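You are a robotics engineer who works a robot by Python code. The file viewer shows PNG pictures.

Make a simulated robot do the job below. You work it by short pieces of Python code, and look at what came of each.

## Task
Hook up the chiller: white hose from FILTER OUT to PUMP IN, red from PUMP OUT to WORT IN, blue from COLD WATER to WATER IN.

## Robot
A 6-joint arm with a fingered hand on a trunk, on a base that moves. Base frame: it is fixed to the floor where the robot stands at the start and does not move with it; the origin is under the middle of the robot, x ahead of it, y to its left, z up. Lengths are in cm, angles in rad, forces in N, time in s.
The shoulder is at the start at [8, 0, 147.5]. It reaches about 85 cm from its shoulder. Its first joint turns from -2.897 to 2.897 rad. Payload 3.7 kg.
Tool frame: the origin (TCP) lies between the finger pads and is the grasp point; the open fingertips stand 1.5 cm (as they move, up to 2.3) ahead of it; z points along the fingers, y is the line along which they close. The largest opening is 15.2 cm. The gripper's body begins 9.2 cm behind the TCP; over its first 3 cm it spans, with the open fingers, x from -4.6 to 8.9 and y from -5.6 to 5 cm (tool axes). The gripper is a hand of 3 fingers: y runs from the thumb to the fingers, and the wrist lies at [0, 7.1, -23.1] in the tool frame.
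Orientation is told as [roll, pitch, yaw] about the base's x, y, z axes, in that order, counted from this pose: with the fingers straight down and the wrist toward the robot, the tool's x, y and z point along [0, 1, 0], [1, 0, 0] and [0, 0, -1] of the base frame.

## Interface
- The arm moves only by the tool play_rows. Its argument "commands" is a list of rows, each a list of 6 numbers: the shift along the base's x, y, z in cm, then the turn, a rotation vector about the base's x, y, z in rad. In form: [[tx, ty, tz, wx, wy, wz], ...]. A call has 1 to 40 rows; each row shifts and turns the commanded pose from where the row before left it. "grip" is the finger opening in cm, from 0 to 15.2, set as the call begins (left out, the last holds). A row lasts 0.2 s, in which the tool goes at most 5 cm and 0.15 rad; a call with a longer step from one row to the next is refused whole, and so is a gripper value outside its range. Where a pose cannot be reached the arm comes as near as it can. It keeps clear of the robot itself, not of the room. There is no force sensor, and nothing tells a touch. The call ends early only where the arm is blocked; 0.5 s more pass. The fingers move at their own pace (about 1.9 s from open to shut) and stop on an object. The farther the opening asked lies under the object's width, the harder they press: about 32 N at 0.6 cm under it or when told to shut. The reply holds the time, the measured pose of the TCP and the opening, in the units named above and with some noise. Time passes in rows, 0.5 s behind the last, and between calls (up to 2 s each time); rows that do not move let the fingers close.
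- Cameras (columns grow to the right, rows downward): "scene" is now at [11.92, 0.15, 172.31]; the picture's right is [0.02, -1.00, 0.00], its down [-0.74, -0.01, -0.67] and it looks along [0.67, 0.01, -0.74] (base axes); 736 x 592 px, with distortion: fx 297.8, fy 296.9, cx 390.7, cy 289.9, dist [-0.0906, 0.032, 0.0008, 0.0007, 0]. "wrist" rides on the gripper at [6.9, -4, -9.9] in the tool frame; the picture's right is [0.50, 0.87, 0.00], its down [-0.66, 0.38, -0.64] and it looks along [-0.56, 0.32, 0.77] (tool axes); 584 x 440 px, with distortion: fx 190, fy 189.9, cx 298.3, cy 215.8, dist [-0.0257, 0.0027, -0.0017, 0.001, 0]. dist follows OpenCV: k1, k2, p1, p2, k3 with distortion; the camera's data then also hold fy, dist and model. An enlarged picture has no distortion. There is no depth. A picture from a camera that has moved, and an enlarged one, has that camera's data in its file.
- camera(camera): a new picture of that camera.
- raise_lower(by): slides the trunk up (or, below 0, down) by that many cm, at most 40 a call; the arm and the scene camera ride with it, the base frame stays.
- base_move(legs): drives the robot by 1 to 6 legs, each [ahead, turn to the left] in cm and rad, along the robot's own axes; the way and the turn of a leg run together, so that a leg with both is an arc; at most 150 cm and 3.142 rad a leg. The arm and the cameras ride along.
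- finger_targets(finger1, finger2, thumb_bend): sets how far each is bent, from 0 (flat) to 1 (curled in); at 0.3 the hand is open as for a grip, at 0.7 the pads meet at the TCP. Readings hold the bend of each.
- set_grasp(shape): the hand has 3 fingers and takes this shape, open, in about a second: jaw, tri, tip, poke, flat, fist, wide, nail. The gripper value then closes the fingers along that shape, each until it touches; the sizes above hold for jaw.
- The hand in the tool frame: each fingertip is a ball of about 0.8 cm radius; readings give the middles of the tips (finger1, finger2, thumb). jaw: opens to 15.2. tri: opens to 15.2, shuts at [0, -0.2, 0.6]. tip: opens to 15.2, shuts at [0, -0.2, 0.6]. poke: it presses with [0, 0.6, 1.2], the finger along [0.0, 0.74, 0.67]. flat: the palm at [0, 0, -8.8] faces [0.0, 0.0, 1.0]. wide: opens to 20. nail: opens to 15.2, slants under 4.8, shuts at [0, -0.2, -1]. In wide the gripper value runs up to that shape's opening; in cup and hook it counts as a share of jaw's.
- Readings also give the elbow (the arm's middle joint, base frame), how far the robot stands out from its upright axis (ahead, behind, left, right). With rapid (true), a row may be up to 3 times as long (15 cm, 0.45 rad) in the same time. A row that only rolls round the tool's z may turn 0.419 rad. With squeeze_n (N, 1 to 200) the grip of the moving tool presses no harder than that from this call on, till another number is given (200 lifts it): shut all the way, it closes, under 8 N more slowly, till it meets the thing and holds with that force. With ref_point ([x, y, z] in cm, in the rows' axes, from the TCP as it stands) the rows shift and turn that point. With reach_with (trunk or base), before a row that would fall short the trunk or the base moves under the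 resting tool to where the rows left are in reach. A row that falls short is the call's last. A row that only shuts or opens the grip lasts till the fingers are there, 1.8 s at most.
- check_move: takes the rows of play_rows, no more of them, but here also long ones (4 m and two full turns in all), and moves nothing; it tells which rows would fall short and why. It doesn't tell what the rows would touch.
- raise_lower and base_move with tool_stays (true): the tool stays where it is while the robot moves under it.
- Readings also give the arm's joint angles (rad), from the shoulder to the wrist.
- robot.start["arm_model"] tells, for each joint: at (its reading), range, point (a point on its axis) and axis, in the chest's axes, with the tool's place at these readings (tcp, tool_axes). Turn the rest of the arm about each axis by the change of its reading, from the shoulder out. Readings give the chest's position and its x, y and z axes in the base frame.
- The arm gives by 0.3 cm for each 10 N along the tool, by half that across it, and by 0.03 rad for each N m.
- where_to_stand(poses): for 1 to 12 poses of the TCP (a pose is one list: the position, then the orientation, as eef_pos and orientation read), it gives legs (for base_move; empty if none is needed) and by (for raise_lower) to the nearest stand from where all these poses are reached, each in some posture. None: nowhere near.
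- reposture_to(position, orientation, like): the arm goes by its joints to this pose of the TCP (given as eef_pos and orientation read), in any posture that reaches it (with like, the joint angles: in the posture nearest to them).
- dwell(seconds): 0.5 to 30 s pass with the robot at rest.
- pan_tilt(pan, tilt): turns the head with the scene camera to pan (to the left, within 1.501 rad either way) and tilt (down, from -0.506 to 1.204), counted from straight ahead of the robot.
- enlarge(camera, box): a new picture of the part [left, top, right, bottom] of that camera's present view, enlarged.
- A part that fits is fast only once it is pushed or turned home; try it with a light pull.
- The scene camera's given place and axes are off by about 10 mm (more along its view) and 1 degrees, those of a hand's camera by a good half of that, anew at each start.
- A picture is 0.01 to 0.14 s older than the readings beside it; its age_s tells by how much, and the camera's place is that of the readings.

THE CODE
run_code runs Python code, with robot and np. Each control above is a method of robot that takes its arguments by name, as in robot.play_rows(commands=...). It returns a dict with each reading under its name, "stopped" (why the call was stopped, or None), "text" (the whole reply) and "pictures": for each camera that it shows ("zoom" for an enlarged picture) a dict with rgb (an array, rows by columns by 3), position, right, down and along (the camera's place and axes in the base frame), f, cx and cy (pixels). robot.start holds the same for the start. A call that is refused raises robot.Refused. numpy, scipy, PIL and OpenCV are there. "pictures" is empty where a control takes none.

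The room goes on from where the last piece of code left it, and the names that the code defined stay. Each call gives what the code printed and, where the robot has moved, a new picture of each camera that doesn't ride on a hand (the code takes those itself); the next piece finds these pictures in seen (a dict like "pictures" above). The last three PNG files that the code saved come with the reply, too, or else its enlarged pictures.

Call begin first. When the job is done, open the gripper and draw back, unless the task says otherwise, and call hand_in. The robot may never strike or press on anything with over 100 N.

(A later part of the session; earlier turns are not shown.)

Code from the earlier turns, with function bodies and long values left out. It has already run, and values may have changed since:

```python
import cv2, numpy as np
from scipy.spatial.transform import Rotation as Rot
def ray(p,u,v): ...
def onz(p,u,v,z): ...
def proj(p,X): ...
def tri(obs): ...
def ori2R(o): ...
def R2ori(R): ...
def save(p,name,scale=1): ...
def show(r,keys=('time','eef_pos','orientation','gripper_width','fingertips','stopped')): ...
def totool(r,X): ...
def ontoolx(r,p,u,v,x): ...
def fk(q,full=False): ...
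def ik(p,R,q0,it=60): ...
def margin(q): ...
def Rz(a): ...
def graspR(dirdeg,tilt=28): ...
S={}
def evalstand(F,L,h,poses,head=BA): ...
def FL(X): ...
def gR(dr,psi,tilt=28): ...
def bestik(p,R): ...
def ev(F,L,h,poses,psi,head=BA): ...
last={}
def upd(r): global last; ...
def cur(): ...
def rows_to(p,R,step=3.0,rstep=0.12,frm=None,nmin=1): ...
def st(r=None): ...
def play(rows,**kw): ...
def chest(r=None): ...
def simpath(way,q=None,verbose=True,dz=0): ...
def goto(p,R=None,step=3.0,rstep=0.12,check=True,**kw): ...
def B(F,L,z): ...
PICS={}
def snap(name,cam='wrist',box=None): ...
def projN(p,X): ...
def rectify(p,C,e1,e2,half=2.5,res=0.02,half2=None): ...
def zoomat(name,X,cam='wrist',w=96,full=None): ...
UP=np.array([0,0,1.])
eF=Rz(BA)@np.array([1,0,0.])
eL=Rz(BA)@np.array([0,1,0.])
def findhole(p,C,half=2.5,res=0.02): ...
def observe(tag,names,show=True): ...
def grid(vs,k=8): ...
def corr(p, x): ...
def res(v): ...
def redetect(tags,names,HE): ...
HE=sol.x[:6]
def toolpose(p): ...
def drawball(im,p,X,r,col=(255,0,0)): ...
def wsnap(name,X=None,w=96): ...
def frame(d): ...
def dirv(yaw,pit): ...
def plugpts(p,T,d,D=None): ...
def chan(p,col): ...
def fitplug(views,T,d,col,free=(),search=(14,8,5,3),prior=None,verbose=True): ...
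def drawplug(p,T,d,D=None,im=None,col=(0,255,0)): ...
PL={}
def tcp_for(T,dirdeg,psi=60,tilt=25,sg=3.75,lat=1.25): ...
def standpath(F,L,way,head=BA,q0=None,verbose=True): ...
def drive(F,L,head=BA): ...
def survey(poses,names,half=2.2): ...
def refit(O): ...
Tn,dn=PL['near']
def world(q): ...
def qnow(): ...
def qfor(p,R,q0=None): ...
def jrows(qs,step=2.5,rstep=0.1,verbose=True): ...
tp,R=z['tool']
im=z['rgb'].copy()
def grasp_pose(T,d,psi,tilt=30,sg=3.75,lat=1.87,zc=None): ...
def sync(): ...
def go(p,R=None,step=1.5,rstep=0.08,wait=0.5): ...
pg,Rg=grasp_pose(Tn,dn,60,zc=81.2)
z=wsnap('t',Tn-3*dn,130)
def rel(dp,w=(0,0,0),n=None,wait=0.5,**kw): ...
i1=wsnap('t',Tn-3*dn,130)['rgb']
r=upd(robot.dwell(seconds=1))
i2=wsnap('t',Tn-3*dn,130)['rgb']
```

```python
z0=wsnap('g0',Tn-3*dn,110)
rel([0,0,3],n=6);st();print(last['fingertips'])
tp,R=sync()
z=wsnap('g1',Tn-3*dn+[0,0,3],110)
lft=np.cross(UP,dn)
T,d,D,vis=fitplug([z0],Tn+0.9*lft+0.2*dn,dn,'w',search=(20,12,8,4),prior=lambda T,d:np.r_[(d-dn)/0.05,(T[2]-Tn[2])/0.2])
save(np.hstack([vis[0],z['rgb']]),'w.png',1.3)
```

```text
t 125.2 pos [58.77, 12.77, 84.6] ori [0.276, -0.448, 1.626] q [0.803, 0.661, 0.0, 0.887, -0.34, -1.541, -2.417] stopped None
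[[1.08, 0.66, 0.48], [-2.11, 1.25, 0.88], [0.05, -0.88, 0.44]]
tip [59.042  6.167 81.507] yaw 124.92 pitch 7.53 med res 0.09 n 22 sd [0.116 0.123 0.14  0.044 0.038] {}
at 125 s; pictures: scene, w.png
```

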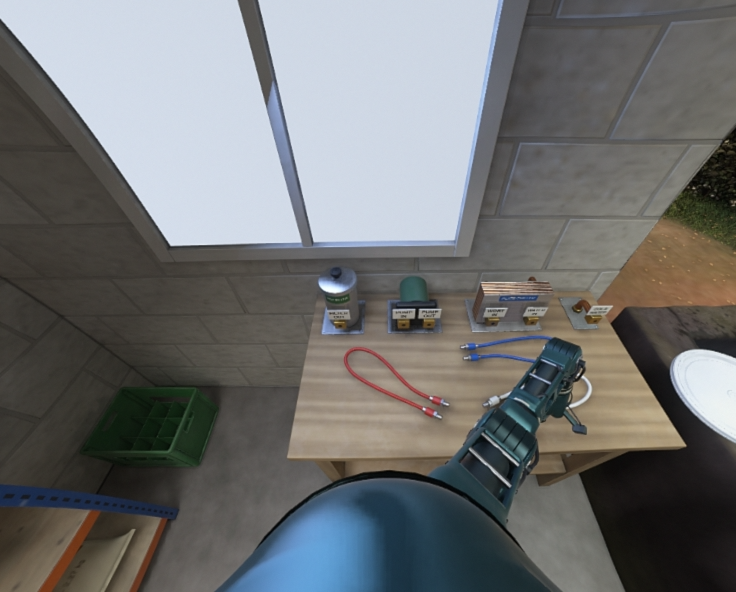

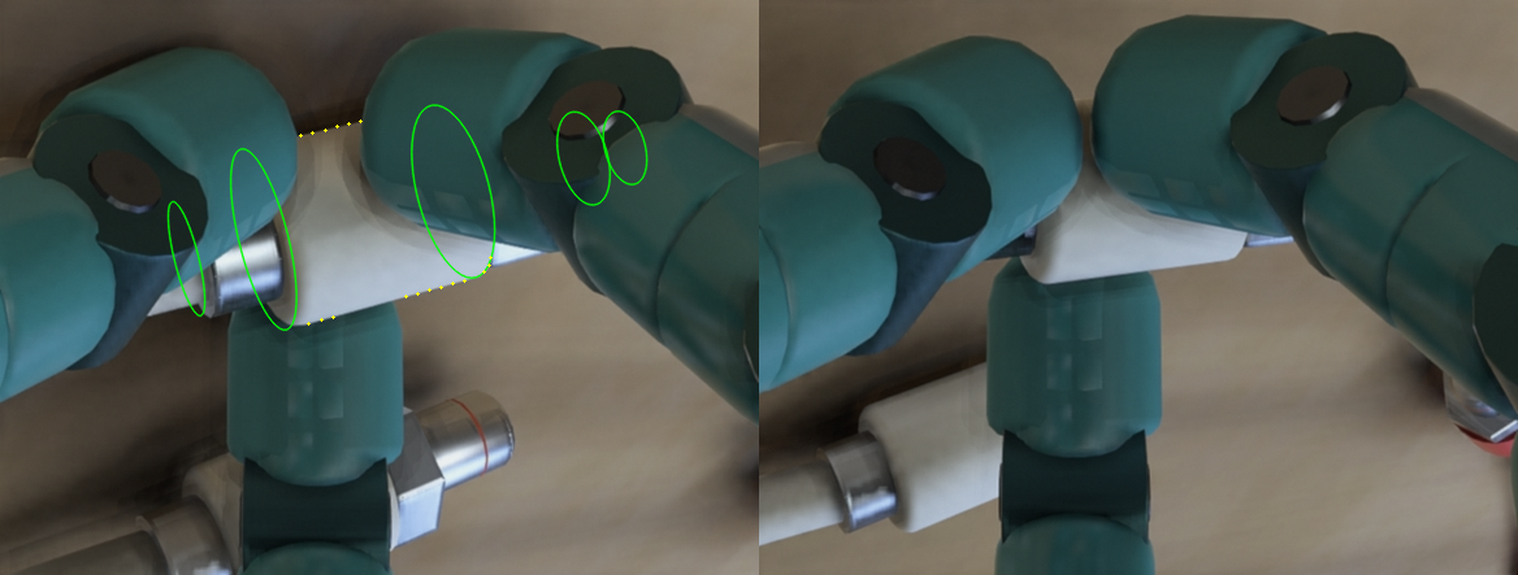

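```python
BOX=[250,175,360,258]
def wbox(name='t',box=BOX):
    p=snap(name,'wrist',box);q=corr(p,HE);q['tool']=toolpose(p);return q
i1=wbox();r=upd(robot.dwell(seconds=3));print(r['bend'],r['fingertips'],r['gripper_width']);i2=wbox()
save(np.hstack([i1['rgb'],i2['rgb']]),'w.png',1.3)
tp,R=i2['tool'];print(FL(tp))
for f in r['fingertips']: print(FL(tp+R@np.array(f)))
T,d,D,vis=fitplug([i2],T+[0,0,2.5],d,'w',search=(20,12,8,4),prior=lambda T_,d_:np.r_[(d_-d)/0.1,(T_-T-[0,0,2.5])/0.4])
save(vis[0],'v.png')
print(FL(T-3.75*d))
```

```text
[0.69, 0.6, 0.68] [[1.08, 0.66, 0.48], [-2.11, 1.25, 0.88], [0.05, -0.88, 0.44]] 0.22
[60.165  1.96  84.513]
[59.091  2.773 84.648]
[62.165  3.457 83.774]
[59.919  1.371 83.763]
tip [59.035  6.284 84.637] yaw 121.78 pitch 15.28 med res 0.07 n 20 sd [0.187 0.44  0.31  0.064 0.06 ] {}
[60.348  2.913 83.649]
at 128 s; pictures: scene, w.png, v.png
```

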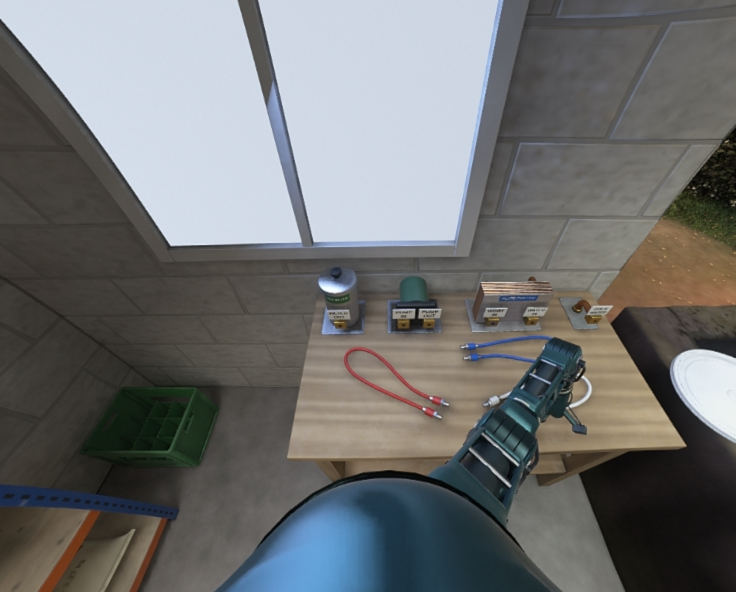

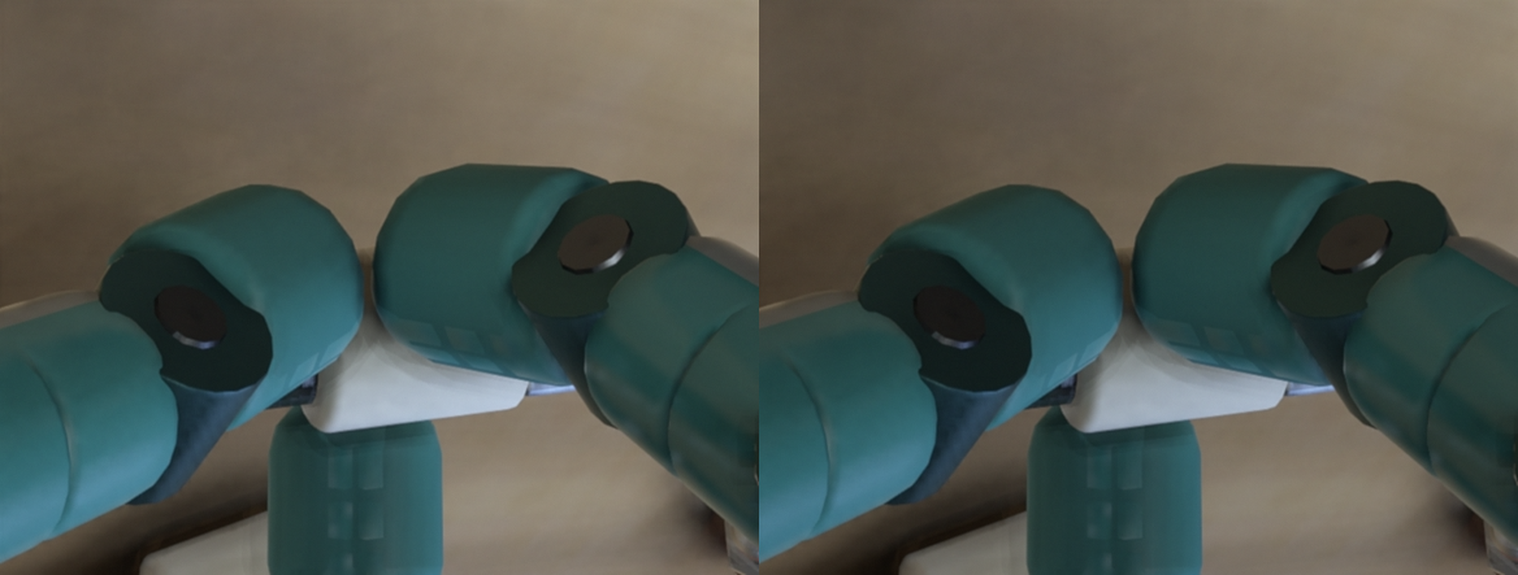

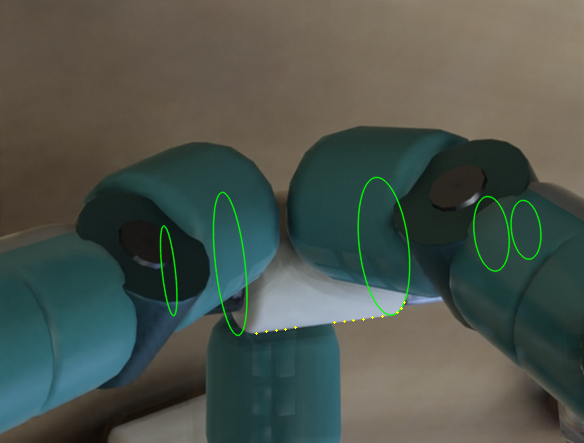

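```python
def topmap(name='map.png',F0=45,F1=100,L0=-45,L1=65,z=80.6,res=0.1):
    full=snap('_s','scene')
    cs=projN(full,np.array([B(F,L,z) for F in (F0,F1) for L in (L0,L1)]))
    l,t=np.maximum(cs.min(0)-3,0);r_,b=np.minimum(cs.max(0)+3,[736,592])
    out=None
    m=(l+r_)/2
    for bx in ([l,t,m+8,b],[m-8,t,r_,b]):
        p=snap('_s2','scene',bx);im=rectify(p,B((F0+F1)/2,(L0+L1)/2,z),-eL,-eF,(L1-L0)/2,res,(F1-F0)/2)
        out=im if out is None else np.where(out.sum(2,keepdims=True)<40,im,np.maximum(out,im*(out.sum(2,keepdims=True)<40)))
    out=np.ascontiguousarray(out.astype(np.uint8))
    for F in range(int(np.ceil(F0/10)*10),F1+1,10):
        y=int((F1-F)/res);cv2.line(out,(0,y),(12,y),(255,255,0),1);cv2.putText(out,str(F),(14,y+4),0,0.4,(255,255,0),1)
    for L in range(int(np.ceil(L0/10)*10),L1+1,10):
        x=int((L1-L)/res);cv2.line(out,(x,out.shape[0]-12),(x,out.shape[0]),(255,255,0),1);cv2.putText(out,str(L),(x-8,out.shape[0]-15),0,0.4,(255,255,0),1)
        for F in range(int(np.ceil(F0/10)*10),F1+1,10): cv2.circle(out,(x,int((F1-F)/res)),1,(255,255,0),-1)
    save(out,name);return out
topmap()
k=dict(psi=60)
for h in (143,147):
    print(h);standpath(24.5,35,[(*tcp_for(B(59,6.3,85),126,tilt=30),h),(*tcp_for(B(62,16,86),110,tilt=30),h),(*tcp_for(B(64,28,86),85,tilt=30),h),(*tcp_for(B(66,40,86),60,tilt=30),h),(*tcp_for(B(67,46,81.3),50,tilt=23),h)])
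```

```text
143
     [59.62   2.097 85.537] 143 [ 0.842  0.765  0.     0.456 -0.364 -1.237 -2.301] 0.42 True
     [61.437 11.789 86.537] 143 [ 0.71   0.452  0.     1.09  -0.317 -1.673 -2.024] 0.33 True
     [61.71  24.422 86.537] 143 [ 0.515  0.168  0.     1.521 -0.191 -1.979 -1.432] 0.03 True
     [62.413 37.725 86.537] 143 [ 0.149 -0.03   0.     1.763  0.098 -2.064 -0.548] -0.06 True
     [63.124 44.425 81.871] 143 [-0.149  0.028  0.     1.543  0.178 -1.926 -0.054] 0.01 True
147
at 128 s; pictures: map.png
```

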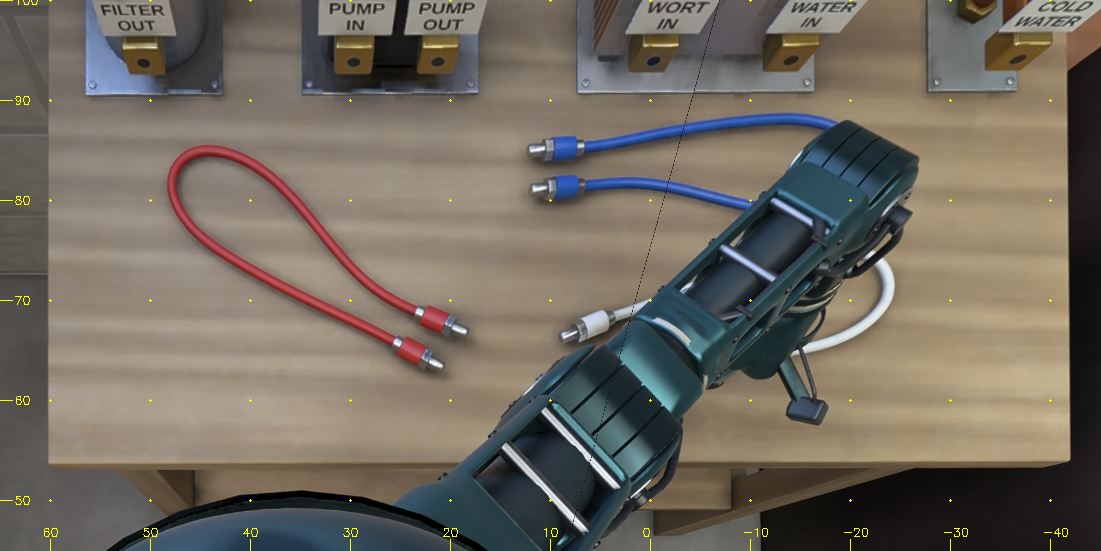

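```python
go(*tcp_for(B(61,14,86),113,tilt=30))
upd(robot.raise_lower(by=6,tool_stays=True));st();print(last['fingertips'])
go(*tcp_for(B(63,24,86),95,tilt=30));st()
save(wbox()['rgb'],'v.png');save(snap('t'),'w.png');topmap()
```

```text
at [60.716  9.714 86.777] err [ 0.057 -0.052  0.24 ] [ 0.354  0.054 -0.63 ] None
t 131.7 pos [57.99, 20.4, 86.69] ori [0.288, -0.455, 1.373] q [0.717, 0.482, 0.0, 1.075, -0.325, -1.669, -2.108] stopped None
[[1.08, 0.66, 0.48], [-2.11, 1.25, 0.88], [0.04, -0.8, 0.4]]
at [61.504 20.322 86.582] err [0.137 0.244 0.045] [-0.3   -0.007  0.471] None
t 134.3 pos [56.71, 31.12, 86.56] ori [0.278, -0.446, 1.081] q [0.55, 0.246, 0.0, 1.45, -0.264, -1.929, -1.691] stopped None
at 134 s; pictures: scene, v.png, w.png, map.png
```

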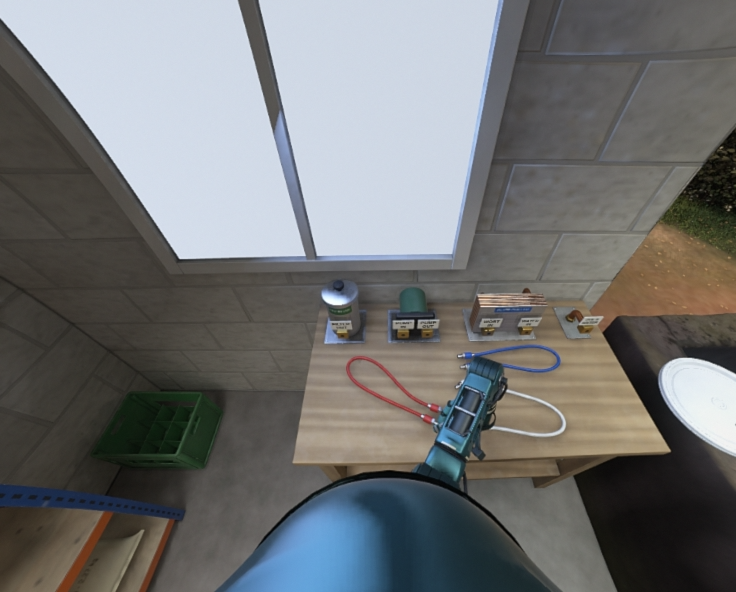

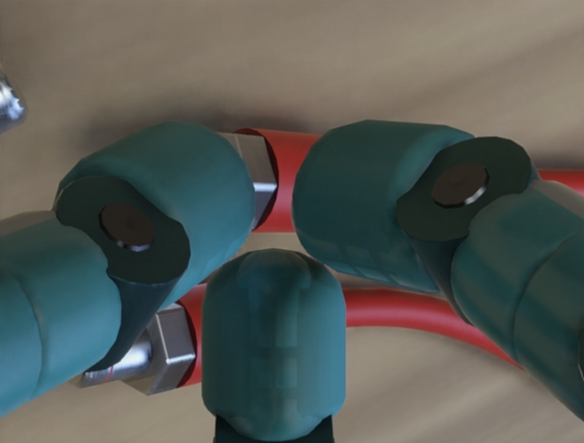

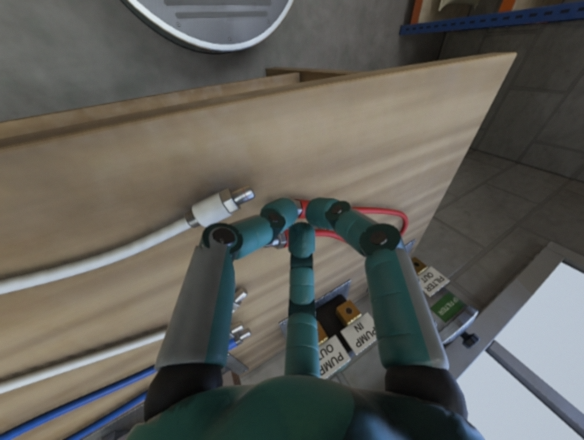

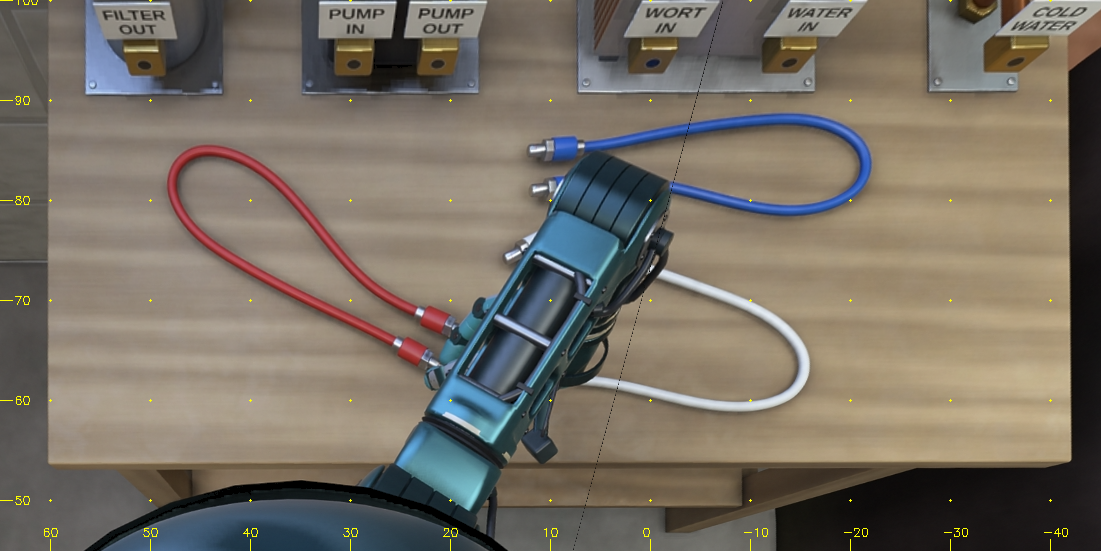

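```python
def guess(p,tip,rear,z=(81.3,80.9)):
    A=onz(p,*tip,z[0]);Bq=onz(p,*rear,z[1]);d=A-Bq;print('guess',FL(A),'len',np.linalg.norm(d));return A,d/np.linalg.norm(d)
f=corr(PICS['t'],HE)
T,d=guess(f,(251,194),(187,220))
v1=wsnap('v1',T-2.8*d,110)
r=upd(robot.finger_targets(finger1=0.5,finger2=0.5,thumb_bend=0.5))
rel(B(0,-5,1.5),n=4)
v2=wsnap('v2',T-2.8*d,110)
rel(B(3,-5,0),n=4)
v3=wsnap('v3',T-2.8*d,110)
T,d,D,vis=fitplug([v1,v2,v3],T,d,'w',search=(25,14,8,4))
save(np.hstack(vis),'v.png');PL['near']=(T,d);save(snap('t'),'w.png',1.5)
for psi in (0,60):
  for h in (140,144,147.5):
    print(psi,h);pg,Rg=grasp_pose(T,d,psi,tilt=20,sg=3.5);standpath(24.5,35,[(pg+[0,0,3],Rg,h),(pg,Rg,h)])
```

```text
guess [60.772 18.336 81.3  ] len 5.442030581830539
tip [60.441 18.451 81.439] yaw 108.62 pitch 4.27 med res 1.45 n 163 sd [0.022 0.008 0.025 0.007 0.009] {}
0 140
     [62.815 15.05  84.761] 140 [ 0.608  0.567  0.     0.882 -0.301 -2.161 -0.953] -0.15 True
     [62.815 15.05  81.761] 140 [ 0.608  0.624  0.     0.653 -0.274 -1.996 -0.897] 0.01 True
0 144
     [62.815 15.05  84.761] 144 [ 0.608  0.661  0.     0.537 -0.265 -1.92  -0.874] 0.09 True
     [62.815 15.05  81.761] 144 [ 0.608  0.623  0.     0.537 -0.251 -1.883 -0.859] 0.12 False
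0 147.5
60 140
     [59.112 14.522 84.761] 140 [ 0.628  0.23   0.     1.509 -0.433 -1.774 -1.959] 0.23 True
     [59.112 14.522 81.761] 140 [ 0.628  0.232  0.     1.393 -0.426 -1.67  -1.91 ] 0.34 True
60 144
     [59.112 14.522 84.761] 144 [ 0.628  0.235  0.     1.35  -0.425 -1.634 -1.894] 0.37 True
     [59.112 14.522 81.761] 144 [ 0.628  0.253  0.     1.209 -0.424 -1.521 -1.843] 0.49 True
60 147.5
     [59.112 14.522 84.761] 147.5 [ 0.628  0.258  0.     1.182 -0.425 -1.501 -1.834] 0.51 True
     [59.112 14.522 81.761] 147.5 [ 0.628  0.296  0.     1.005 -0.433 -1.374 -1.776] 0.63 True
at 139 s; pictures: scene, v.png, w.png
```

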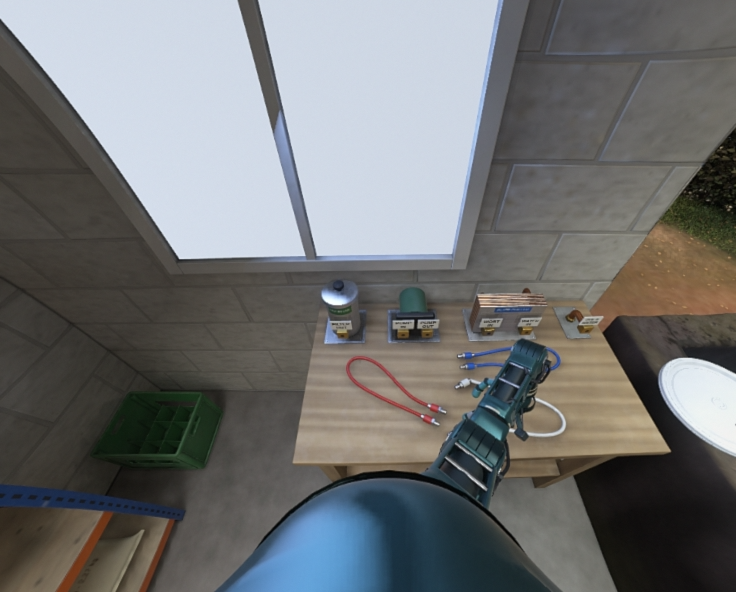

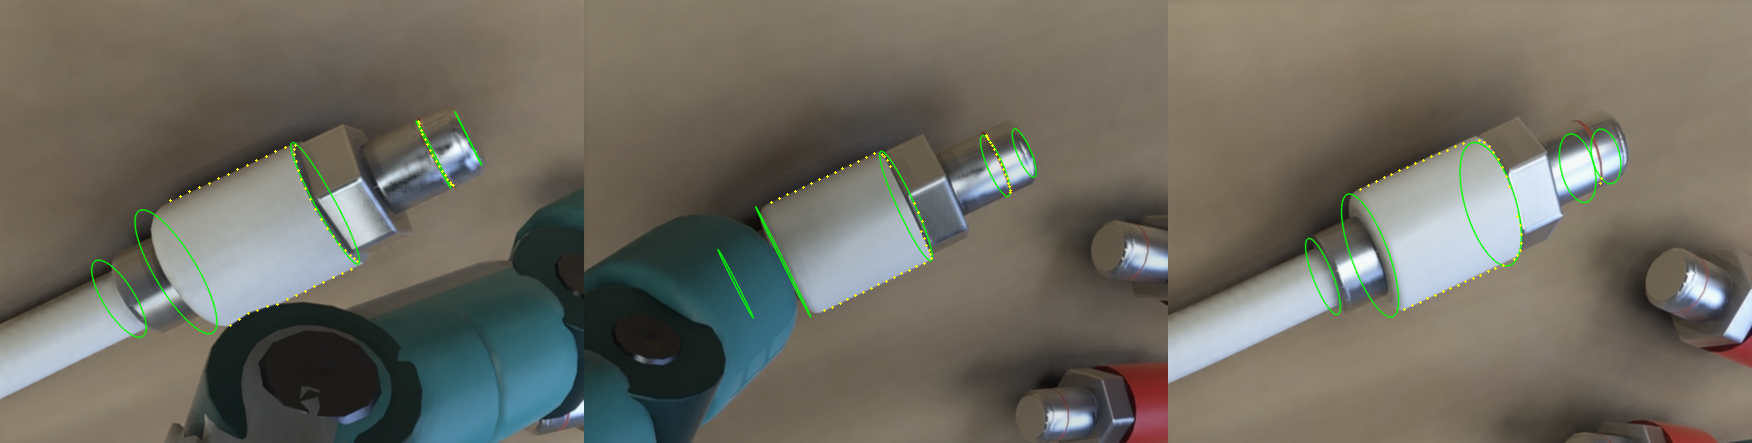

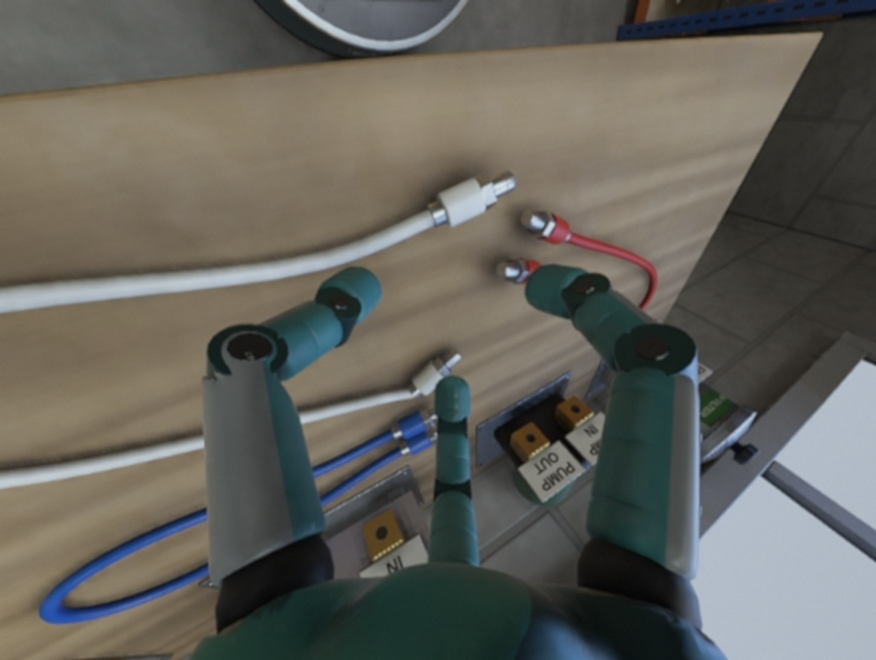

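```python
def gpose(T,d,psi=0,tilt=20,roll=4,sg=3.5,clear=0.25,zr=80.85,rp=1.2):
    dr=np.degrees(np.arctan2(d[1],d[0]));dh=dirv(np.radians(dr),0);side=1 if psi in (60,180,-60) else -1
    Rr=Rot.from_rotvec(dh*np.radians(roll)*side).as_matrix()
    G=Rr@graspR(dr,tilt);R=Rr@gR(dr,psi,tilt)
    rt=np.cross(dh,UP)  # right of the plug
    mid=T-sg*d-side*rt*(1.85+clear)
    rear_dz=-0.866*rp*G[2,0]
    mid[2]=zr-rear_dz
    return mid+side*G[:,1]*rp/2-G[:,2]*0.62,R
T,d=PL['near'];pg,Rg=gpose(T,d)
for f in [(1.04,0.6,0.62),(-1.04,0.6,0.62),(0,-3.9,0.6)]: print(FL(pg+Rg@np.array(f)))
for h in (141,142,143,144):
    print(h);standpath(24.54,35,[(pg+[0,0,2.5],Rg,h),(pg,Rg,h)])
print(FL(last['chest position']))
# filter size from the scene views
a=PICS['s1']
for n,uv1,uv2 in [('knob',(107,0),(34*0+0,0))]: pass
p=snap('s','scene',[305,270,385,350]);save(p,'s.png')
```

```text
[62.85  16.256 81.559]
[63.175 14.328 80.85 ]
[58.568 14.651 80.909]
141
     [62.41  14.992 84.244] 141 [ 0.638  0.514  0.     0.934 -0.269 -2.103 -0.976] -0.1 True
     [62.41  14.992 81.744] 141 [ 0.638  0.554  0.     0.762 -0.252 -1.974 -0.938] 0.03 True
142
     [62.41  14.992 84.244] 142 [ 0.638  0.527  0.     0.871 -0.262 -2.055 -0.961] -0.05 True
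     [62.41  14.992 81.744] 142 [ 0.638  0.58   0.     0.672 -0.245 -1.912 -0.921] 0.09 True
143
     [62.41  14.992 84.244] 143 [ 0.638  0.544  0.     0.801 -0.255 -2.003 -0.946] 0.0 True
     [62.41  14.992 81.744] 143 [ 0.638  0.617  0.     0.556 -0.24  -1.836 -0.901] 0.17 True
144
     [62.41  14.992 84.244] 144 [ 0.638  0.566  0.     0.719 -0.249 -1.945 -0.93 ] 0.06 True
     [62.41  14.992 81.744] 144 [ 0.638  0.691  0.     0.357 -0.233 -1.715 -0.871] 0.29 True
[ 24.499  34.839 142.03 ]
at 139 s; pictures: s.png
```

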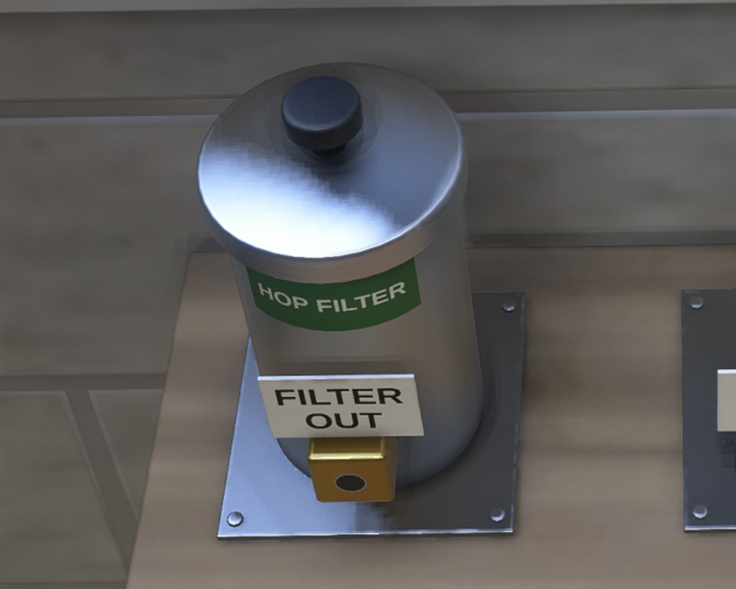

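```python
p=dict(PICS['s']);o,d_=ray(p,350,482);w=S['FO']-o;p['position']=p['position']+(w-d_*(w@d_))
def onF(p,u,v,F):
    o,d=ray(p,u,v);return o+d*(F-o@eF)/(d@eF)
F0=S['FO']@eF
print('block',FL(onF(p,309,451,F0)),FL(onF(p,395,501,F0)))
lb=onz(p,277,436,86.85);print('label',FL(lb),FL(onz(p,424,436,86.85)),FL(onF(p,259,378,lb@eF)))
print('plate',[FL(onz(p,*uv,80.2)) for uv in [(218,536),(513,532),(525,292)]],'base r',FL(onz(p,484,405,80.2)),FL(onz(p,398,483,80.2)))
for z in (96,98,100,102): print(z,[np.round(FL(onz(p,*uv,z)),1) for uv in [(198,165),(464,160),(330,258),(335,63)]])
save(np.hstack([PICS['b']['rgb'],PICS['d']['rgb']]),'w.png',1.3)
```

```text
block [91.517 50.674 87.729] [91.517 47.322 83.655]
label [92.942 52.379 86.85 ] [92.85  45.796 86.85 ] [92.942 52.516 91.237]
plate [array([91.95 , 55.985, 80.2  ]), array([91.975, 42.208, 80.2  ]), array([106.266,  42.242,  80.2  ])] base r [99.238 43.959 80.2  ] [94.766 47.81  80.2  ]
96 [array([101.1,  55.5,  96. ]), array([101.2,  43.8,  96. ]), array([95.7, 49.1, 96. ]), array([107.3,  50.1,  96. ])]
98 [array([99.3, 54.9, 98. ]), array([99.4, 43.5, 98. ]), array([94.1, 48.7, 98. ]), array([105.3,  49.6,  98. ])]
100 [array([ 97.5,  54.3, 100. ]), array([ 97.6,  43.2, 100. ]), array([ 92.4,  48.3, 100. ]), array([103.4,  49.2, 100. ])]
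102 [array([ 95.7,  53.7, 102. ]), array([ 95.8,  42.9, 102. ]), array([ 90.8,  47.8, 102. ]), array([101.4,  48.7, 102. ])]
at 139 s; pictures: w.png
```

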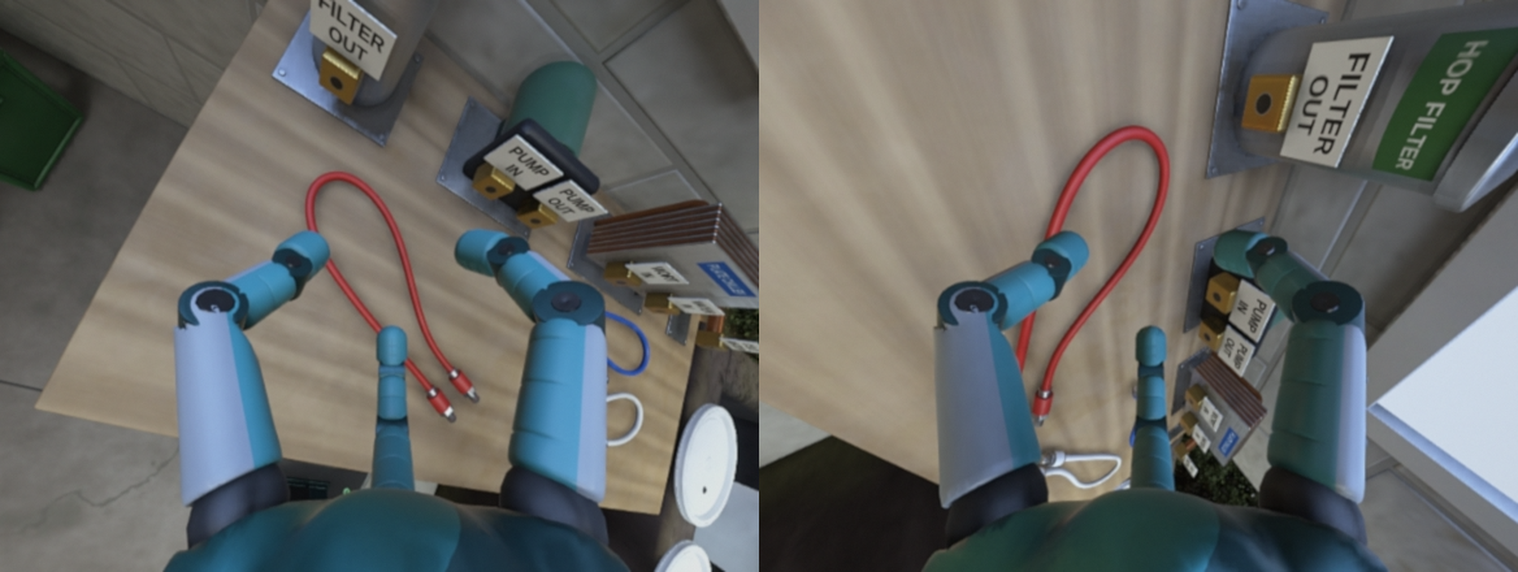

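```python
T,d=PL['near'];pg,Rg=gpose(T,d,tilt=23,roll=5)
upd(robot.raise_lower(by=5.3));st();print(last['chest position'])
r=upd(robot.finger_targets(finger1=0.68,finger2=0.68,thumb_bend=0.54))
q1=qfor(pg+[0,0,4.5],Rg,q0=np.array([0.638,0.617,0,0.556,-0.24,-1.836,-0.901]));print(q1)
rows=jrows([q1]);print(robot.check_move(commands=rows[:40])['text'])
```

```text
t 140.1 pos [61.62, 21.88, 93.37] ori [0.278, -0.444, 1.08] q [0.695, 0.539, 0.0, 1.023, -0.284, -1.759, -1.799] stopped None
[17.64, 38.76, 147.64]
[ 0.625  0.71   0.     0.341 -0.208 -1.733 -0.919]
   tcp [64.8 10.8 92.4] min tip z 90.4 max F 66.3 cam [ 55.    7.3 101.3]
   tcp [65.  11.4 91.5] min tip z 89.6 max F 66.5 cam [ 55.2   8.5 100.7]
   tcp [65.  11.9 90.6] min tip z 88.8 max F 66.5 cam [ 55.4   9.8 100.1]
   tcp [65.  12.4 89.8] min tip z 88.0 max F 66.3 cam [55.5 11.2 99.7]
   tcp [64.7 12.9 89. ] min tip z 87.4 max F 66.0 cam [55.7 12.5 99.3]
   tcp [64.4 13.4 88.2] min tip z 86.8 max F 65.6 cam [55.8 13.8 98.9]
   tcp [63.9 13.9 87.5] min tip z 86.3 max F 65.0 cam [55.9 15.  98.6]
   tcp [63.2 14.4 86.8] min tip z 85.7 max F 64.2 cam [56.  16.3 98.3]
   tcp [62.4 15.  86.3] min tip z 85.1 max F 63.3 cam [56.  17.5 98.1]
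   tcp [62.4 15.  86.3] min tip z 85.1 max F 63.3 cam [56.  17.5 98.1]
every row is in reach
fingertips at the last pose, as now bent (base frame): [[58.8, 27.4, 86.1], [59.6, 25.4, 85.2], [54.9, 24.9, 85.4]]
at 141 s; pictures: scene
```

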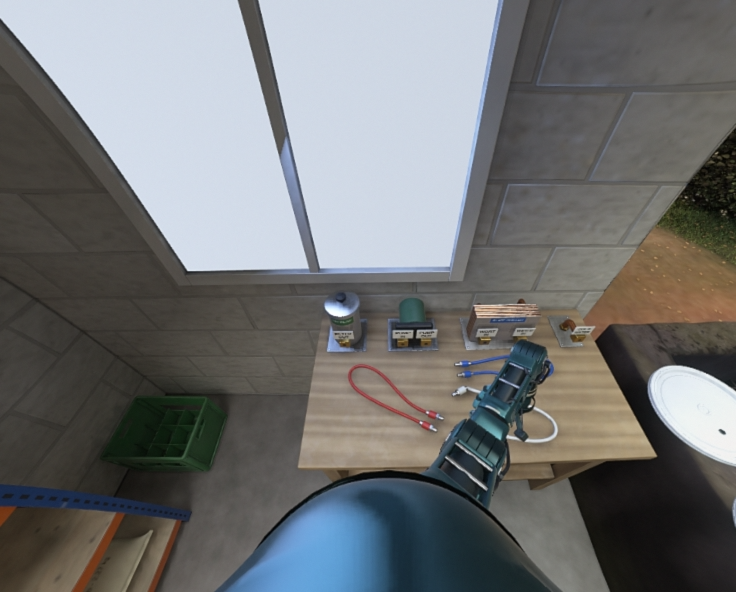

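```python
q1=qfor(pg+[0,0,5.5],Rg,q0=np.array([0.638,0.617,0,0.556,-0.24,-1.836,-0.901]))
play(jrows([q1],verbose=False));upd(robot.dwell(seconds=0.5));st()
upd(robot.raise_lower(by=-2.8));upd(robot.dwell(seconds=0.5));st();print(last['chest position'])
def meas(T,d,col,w=110,search=(20,12,6,3),zsig=0.15,psig=0.03):
    z=wsnap('m',T-2.6*d,w)
    T2,d2,D,vis=fitplug([z],T,d,col,search=search,prior=lambda T_,d_:np.r_[(d_[2]-d[2])/psig,(T_[2]-T[2])/zsig])
    return T2,d2,z,vis[0]
T,d,z,vis=meas(*PL['near'],'w');save(vis,'v.png',1.3)
pg,Rg=gpose(T,d,tilt=23,roll=5);tp,R=z['tool'];print('to go',FL(pg-tp),np.degrees(FL(Rot.from_matrix(Rg@R.T).as_rotvec())),last['fingertips'])
```

```text
t 143.8 pos [58.67, 26.0, 87.31] ori [0.399, -0.084, 0.32] q [0.628, 0.628, 0.0, 0.557, -0.216, -1.866, -0.944] stopped None
t 145.4 pos [58.5, 25.89, 84.52] ori [0.399, -0.084, 0.322] q [0.628, 0.625, 0.0, 0.562, -0.216, -1.868, -0.946] stopped None
[17.77, 38.81, 144.78]
tip [60.108 18.497 81.593] yaw 112.7 pitch 8.34 med res 0.24 n 64 sd [0.02  0.005 0.056 0.006 0.017] {}
to go [ 0.04   0.249 -2.662] [ 0.069 -0.067  4.339] [[1.12, 0.65, 0.61], [-1.15, 0.68, 0.68], [0.04, -3.86, 0.5]]
at 145 s; pictures: scene, v.png
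```

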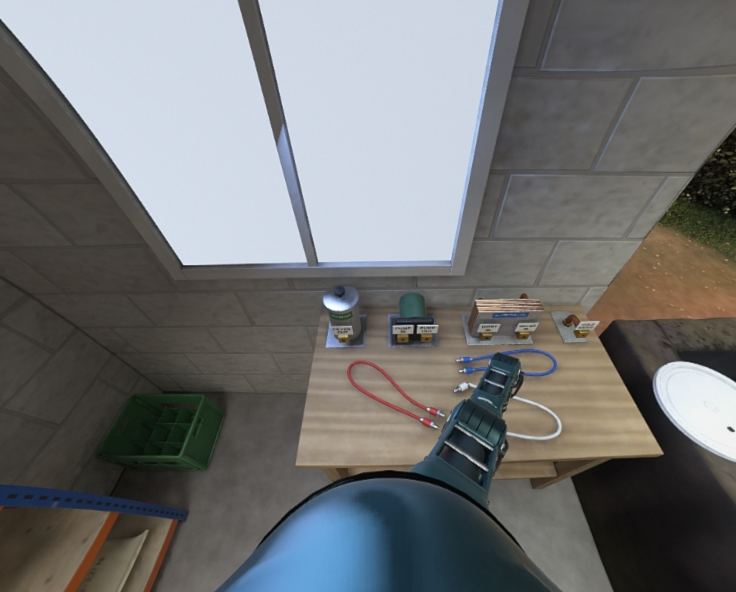

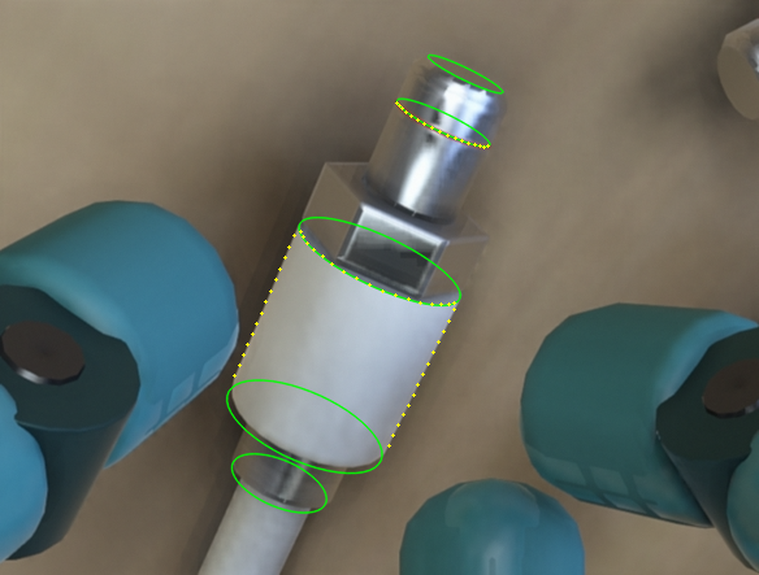

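```python
PL['near']=(T,d)
def inhand(z,T,d,label=''):
    tp,R=z['tool'];Tt=R.T@(T-tp);dt=R.T@d
    s=''
    for n,f in zip(('f1','f2','th'),last['fingertips']):
        w=tp+R@np.array(f)-T;lf=np.cross(UP,d);lf/=np.linalg.norm(lf);up=np.cross(d,lf)
        s+=' %s s=%.2f lat=%.2f up=%.2f |'%(n,-w@d,w@lf,w@up)
    print(label,'tip in tool',Tt,'dir',dt,s);return Tt,dt
pg,Rg=gpose(T,d,tilt=24,roll=5);tp,R=z['tool']
dp=pg-tp;rel([dp[0],dp[1],0],Rot.from_matrix(Rg@R.T).as_rotvec())
upd(robot.raise_lower(by=-1.6));upd(robot.dwell(seconds=0.5));st()
T,d,z,vis=meas(T,d,'w');inhand(z,T,d);save(vis,'v.png',1.3)
pg,Rg=gpose(T,d,tilt=24,roll=5);tp,R=z['tool'];print('to go',FL(pg-tp),np.degrees(FL(Rot.from_matrix(Rg@R.T).as_rotvec())))
```

```text
t 148.1 pos [58.54, 26.2, 82.78] ori [0.424, -0.089, 0.393] q [0.614, 0.674, 0.0, 0.45, -0.239, -1.803, -1.0] stopped None
tip [60.311 18.433 81.524] yaw 112.66 pitch 8.25 med res 0.25 n 63 sd [0.018 0.005 0.041 0.005 0.013] {}
 tip in tool [ 2.924 -1.58   2.467] dir [0.962 0.012 0.273]  f1 s=2.22 lat=-2.13 up=1.49 | f2 s=4.38 lat=-2.25 up=0.81 | th s=3.34 lat=2.33 up=0.90 |
to go [-0.013 -0.042 -0.939] [-0.142  0.203  0.038]
at 148 s; pictures: scene, v.png
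```

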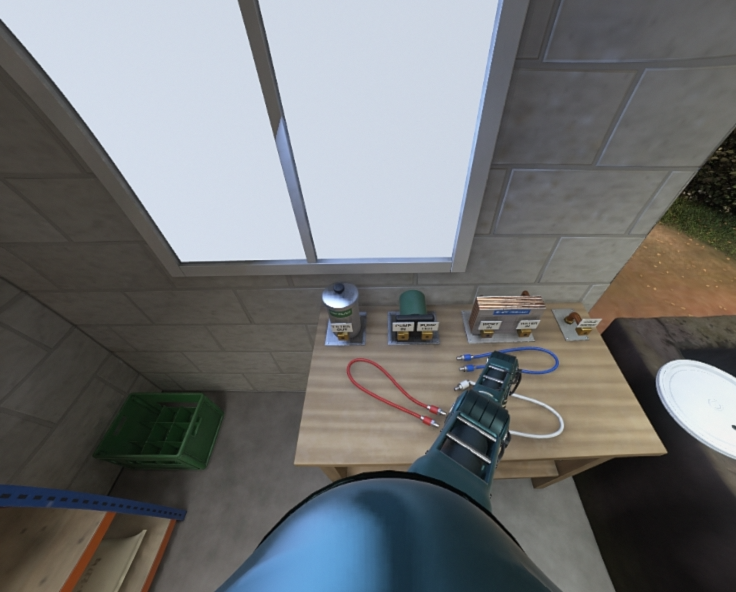

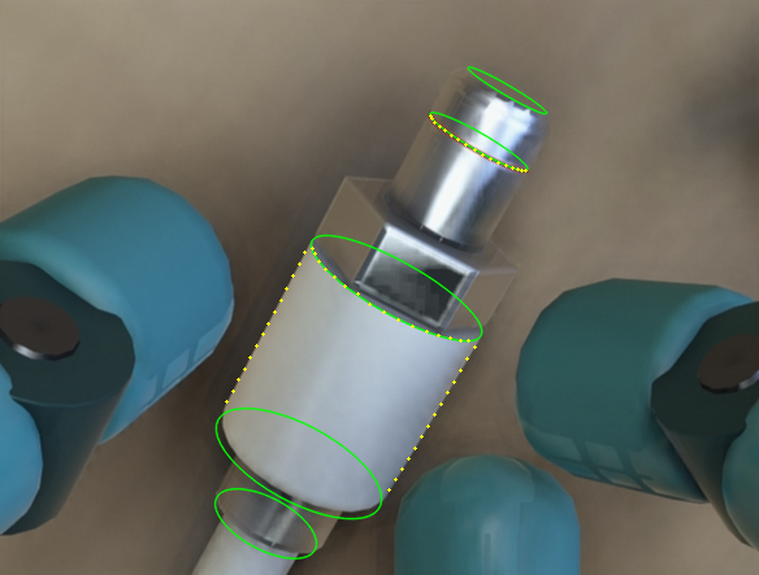

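```python
upd(robot.raise_lower(by=-0.6));upd(robot.dwell(seconds=0.5))
T,d,z,vis=meas(T,d,'w');inhand(z,T,d)
for i in range(3):
    rel([0,0,-0.2]);T,d,z,vis=meas(T,d,'w');inhand(z,T,d);print(FL(z['tool'][0]),last['eef_pos'],last['joint angles'],last['fingertips'])
save(vis,'v.png',1.3)
```

```text
tip [60.287 18.462 81.618] yaw 112.68 pitch 8.24 med res 0.22 n 64 sd [0.017 0.004 0.038 0.005 0.012] {}
 tip in tool [ 3.187 -1.564  1.992] dir [0.962 0.012 0.273]  f1 s=2.34 lat=-2.17 up=0.96 | f2 s=4.50 lat=-2.28 up=0.28 | th s=3.46 lat=2.30 up=0.37 |
tip [60.257 18.431 81.614] yaw 112.65 pitch 8.35 med res 0.23 n 64 sd [0.016 0.004 0.037 0.005 0.012] {}
 tip in tool [ 3.283 -1.555  1.811] dir [0.962 0.012 0.273]  f1 s=2.38 lat=-2.18 up=0.76 | f2 s=4.55 lat=-2.29 up=0.08 | th s=3.51 lat=2.29 up=0.18 |
[62.527 15.096 82.062] [58.54, 26.28, 82.12] [0.614, 0.682, 0.0, 0.433, -0.239, -1.794, -0.997] [[1.12, 0.65, 0.61], [-1.15, 0.68, 0.68], [0.04, -3.86, 0.5]]
tip [60.108 18.544 81.561] yaw 112.6 pitch 8.17 med res 0.24 n 61 sd [0.017 0.005 0.037 0.005 0.012] {}
 tip in tool [ 3.326 -1.478  1.688] dir [0.962 0.012 0.274]  f1 s=2.39 lat=-2.11 up=0.61 | f2 s=4.55 lat=-2.23 up=-0.07 | th s=3.51 lat=2.28 up=-0.04 |
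[62.313 15.207 81.873] [58.45, 26.21, 81.92] [0.614, 0.702, 0.0, 0.386, -0.239, -1.768, -0.99] [[1.12, 0.65, 0.61], [-1.15, 0.68, 0.68], [0.02, -3.8, 0.59]]
tip [60.161 18.475 81.653] yaw 112.58 pitch 8.03 med res 0.23 n 62 sd [0.017 0.005 0.038 0.005 0.012] {}
 tip in tool [ 3.326 -1.5    1.679] dir [0.961 0.012 0.277]  f1 s=2.39 lat=-2.14 up=0.59 | f2 s=4.55 lat=-2.25 up=-0.10 | th s=3.51 lat=2.26 up=-0.06 |
[62.388 15.146 81.951] [58.47, 26.22, 81.89] [0.613, 0.731, 0.0, 0.318, -0.237, -1.735, -0.979] [[1.12, 0.65, 0.61], [-1.15, 0.68, 0.68], [0.02, -3.8, 0.59]]
at 152 s; pictures: scene, v.png
```

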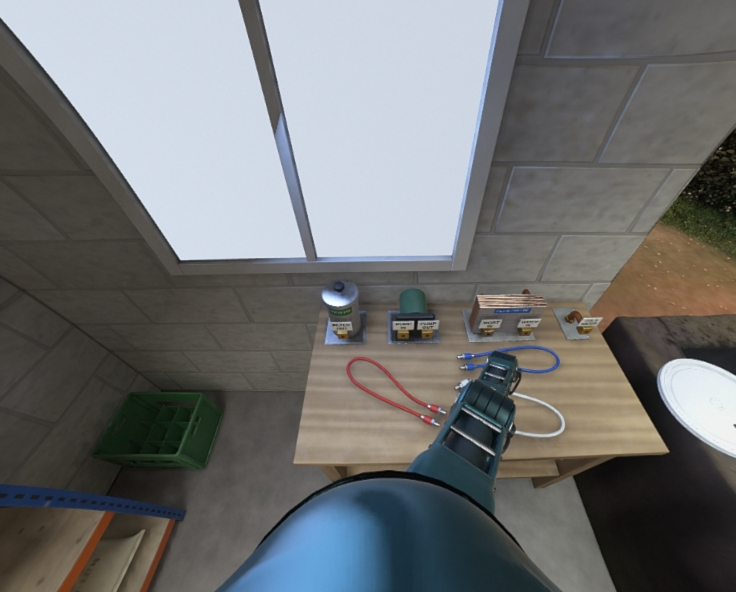

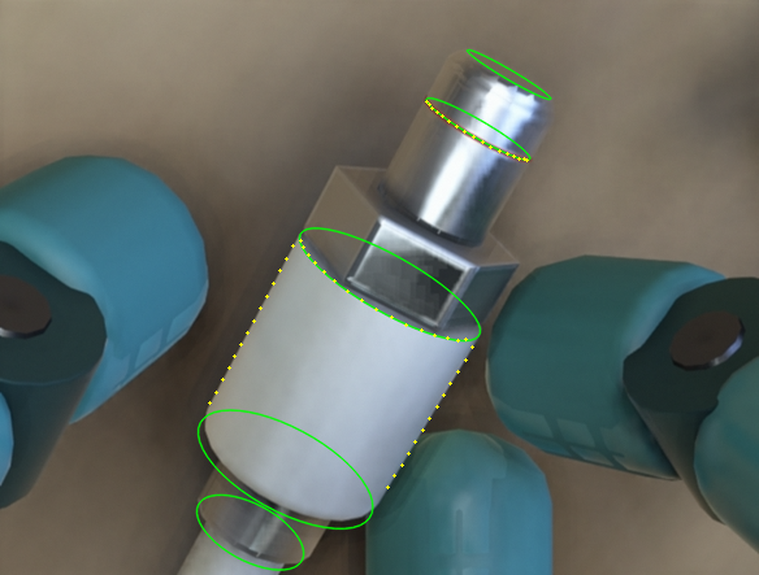

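```python
rel([0,0,0.2]);T,d,z,vis=meas(T,d,'w');inhand(z,T,d)
f=wsnap('f');tp,R=f['tool']
zz=wbox(box=[290,160,440,273]);save(zz,'v.png',1.4)
def ontoolplane(p,u,v,n,c):
    tp,R=p['tool'];o,dd=ray(p,u,v);o=R.T@(o-tp);dd=R.T@dd;n=np.array(n);return o+dd*(c-o@n)/(dd@n)
for uv in [(262,213),(203,238)]: print(ontoolplane(f,*uv,[1,0,0],0.85))
```

```text
tip [60.142 18.399 81.566] yaw 112.65 pitch 8.16 med res 0.22 n 62 sd [0.016 0.004 0.037 0.005 0.012] {}
 tip in tool [ 3.361 -1.501  1.633] dir [0.961 0.012 0.276]  f1 s=2.41 lat=-2.14 up=0.56 | f2 s=4.57 lat=-2.26 up=-0.13 | th s=3.57 lat=2.36 up=-0.02 |
[ 0.85  -3.345 -1.279]
[ 0.85  -5.591 -4.364]
at 154 s; pictures: scene, v.png
```

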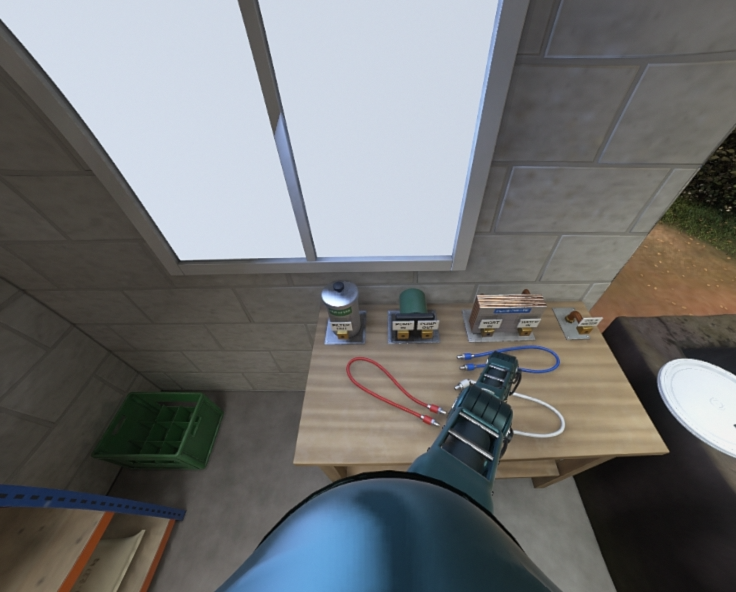

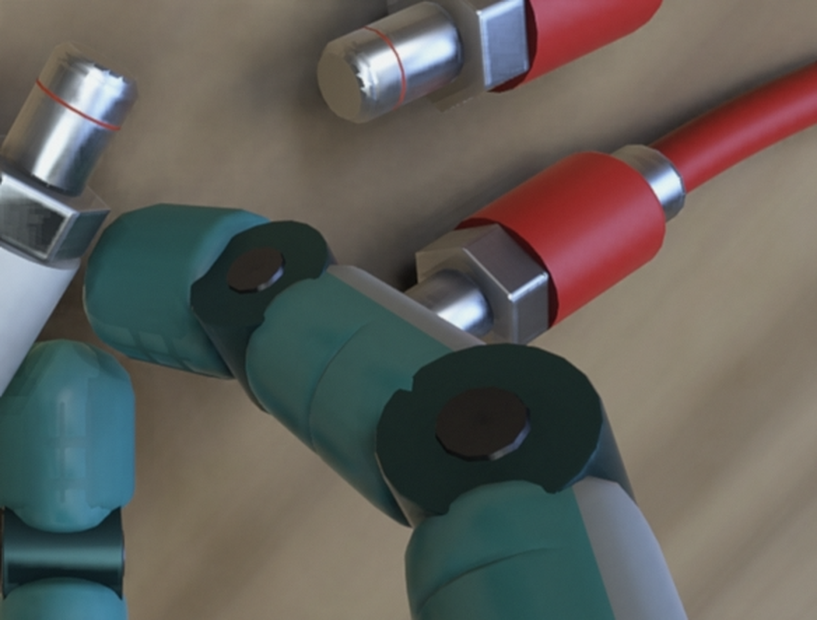

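```python
print(ontoolplane(zz,256/1.4,270/1.4,[0.5,-0.866,0],0.9),ontoolplane(zz,482/1.4,423/1.4,[0.5,-0.866,0],1.0))
rel([0,0,0.3])
r=upd(robot.finger_targets(finger1=0.695,finger2=0.695));upd(robot.dwell(seconds=0.5));print(last['fingertips'],last['bend'])
T,d,z,vis=meas(T,d,'w');inhand(z,T,d)
def gp2(T,d,**k):
    k=dict(dict(tilt=25,roll=1.5,sg=3.75,rp=0.95,clear=0.15),**k)
    return gpose(T,d,zr=(T-(k['sg']+0.8)*d)[2]-0.1,**k)
pg,Rg=gp2(T,d);tp,R=z['tool'];print('to go',FL(pg-tp),np.degrees(FL(Rot.from_matrix(Rg@R.T).as_rotvec())))
print(qfor(pg,Rg))
```

```text
[ 2.98   0.681 -0.748] [ 4.382  1.375 -3.967]
[[0.9, 0.44, 0.6], [-0.92, 0.49, 0.63], [-0.02, -3.85, 0.72]] [0.69, 0.69, 0.55]
tip [60.121 18.49  81.67 ] yaw 112.67 pitch 8.2 med res 0.26 n 63 sd [0.017 0.004 0.039 0.005 0.012] {}
 tip in tool [ 3.202 -1.573  1.893] dir [0.961 0.013 0.274]  f1 s=2.54 lat=-1.98 up=0.79 | f2 s=4.28 lat=-2.10 up=0.27 | th s=3.45 lat=2.25 up=0.04 |
to go [ 0.042 -0.275 -0.414] [0.094 3.834 0.059]
Traceback (most recent call last):
  File "code46", line 10, in <module>
    print(qfor(pg,Rg))
          ~~~~^^^^^^^
  File "code29", line 8, in qfor
    assert ok and margin(q)>0.02,(q,ok,margin(q));return q
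           ^^^^^^^^^^^^^^^^^^^^^
AssertionError: (array([ 0.599,  0.682,  0.   ,  0.436, -0.254, -1.856, -0.978]), False, np.float64(0.1516048241067669))
at 156 s; pictures: scene, 368_zoom.png
```

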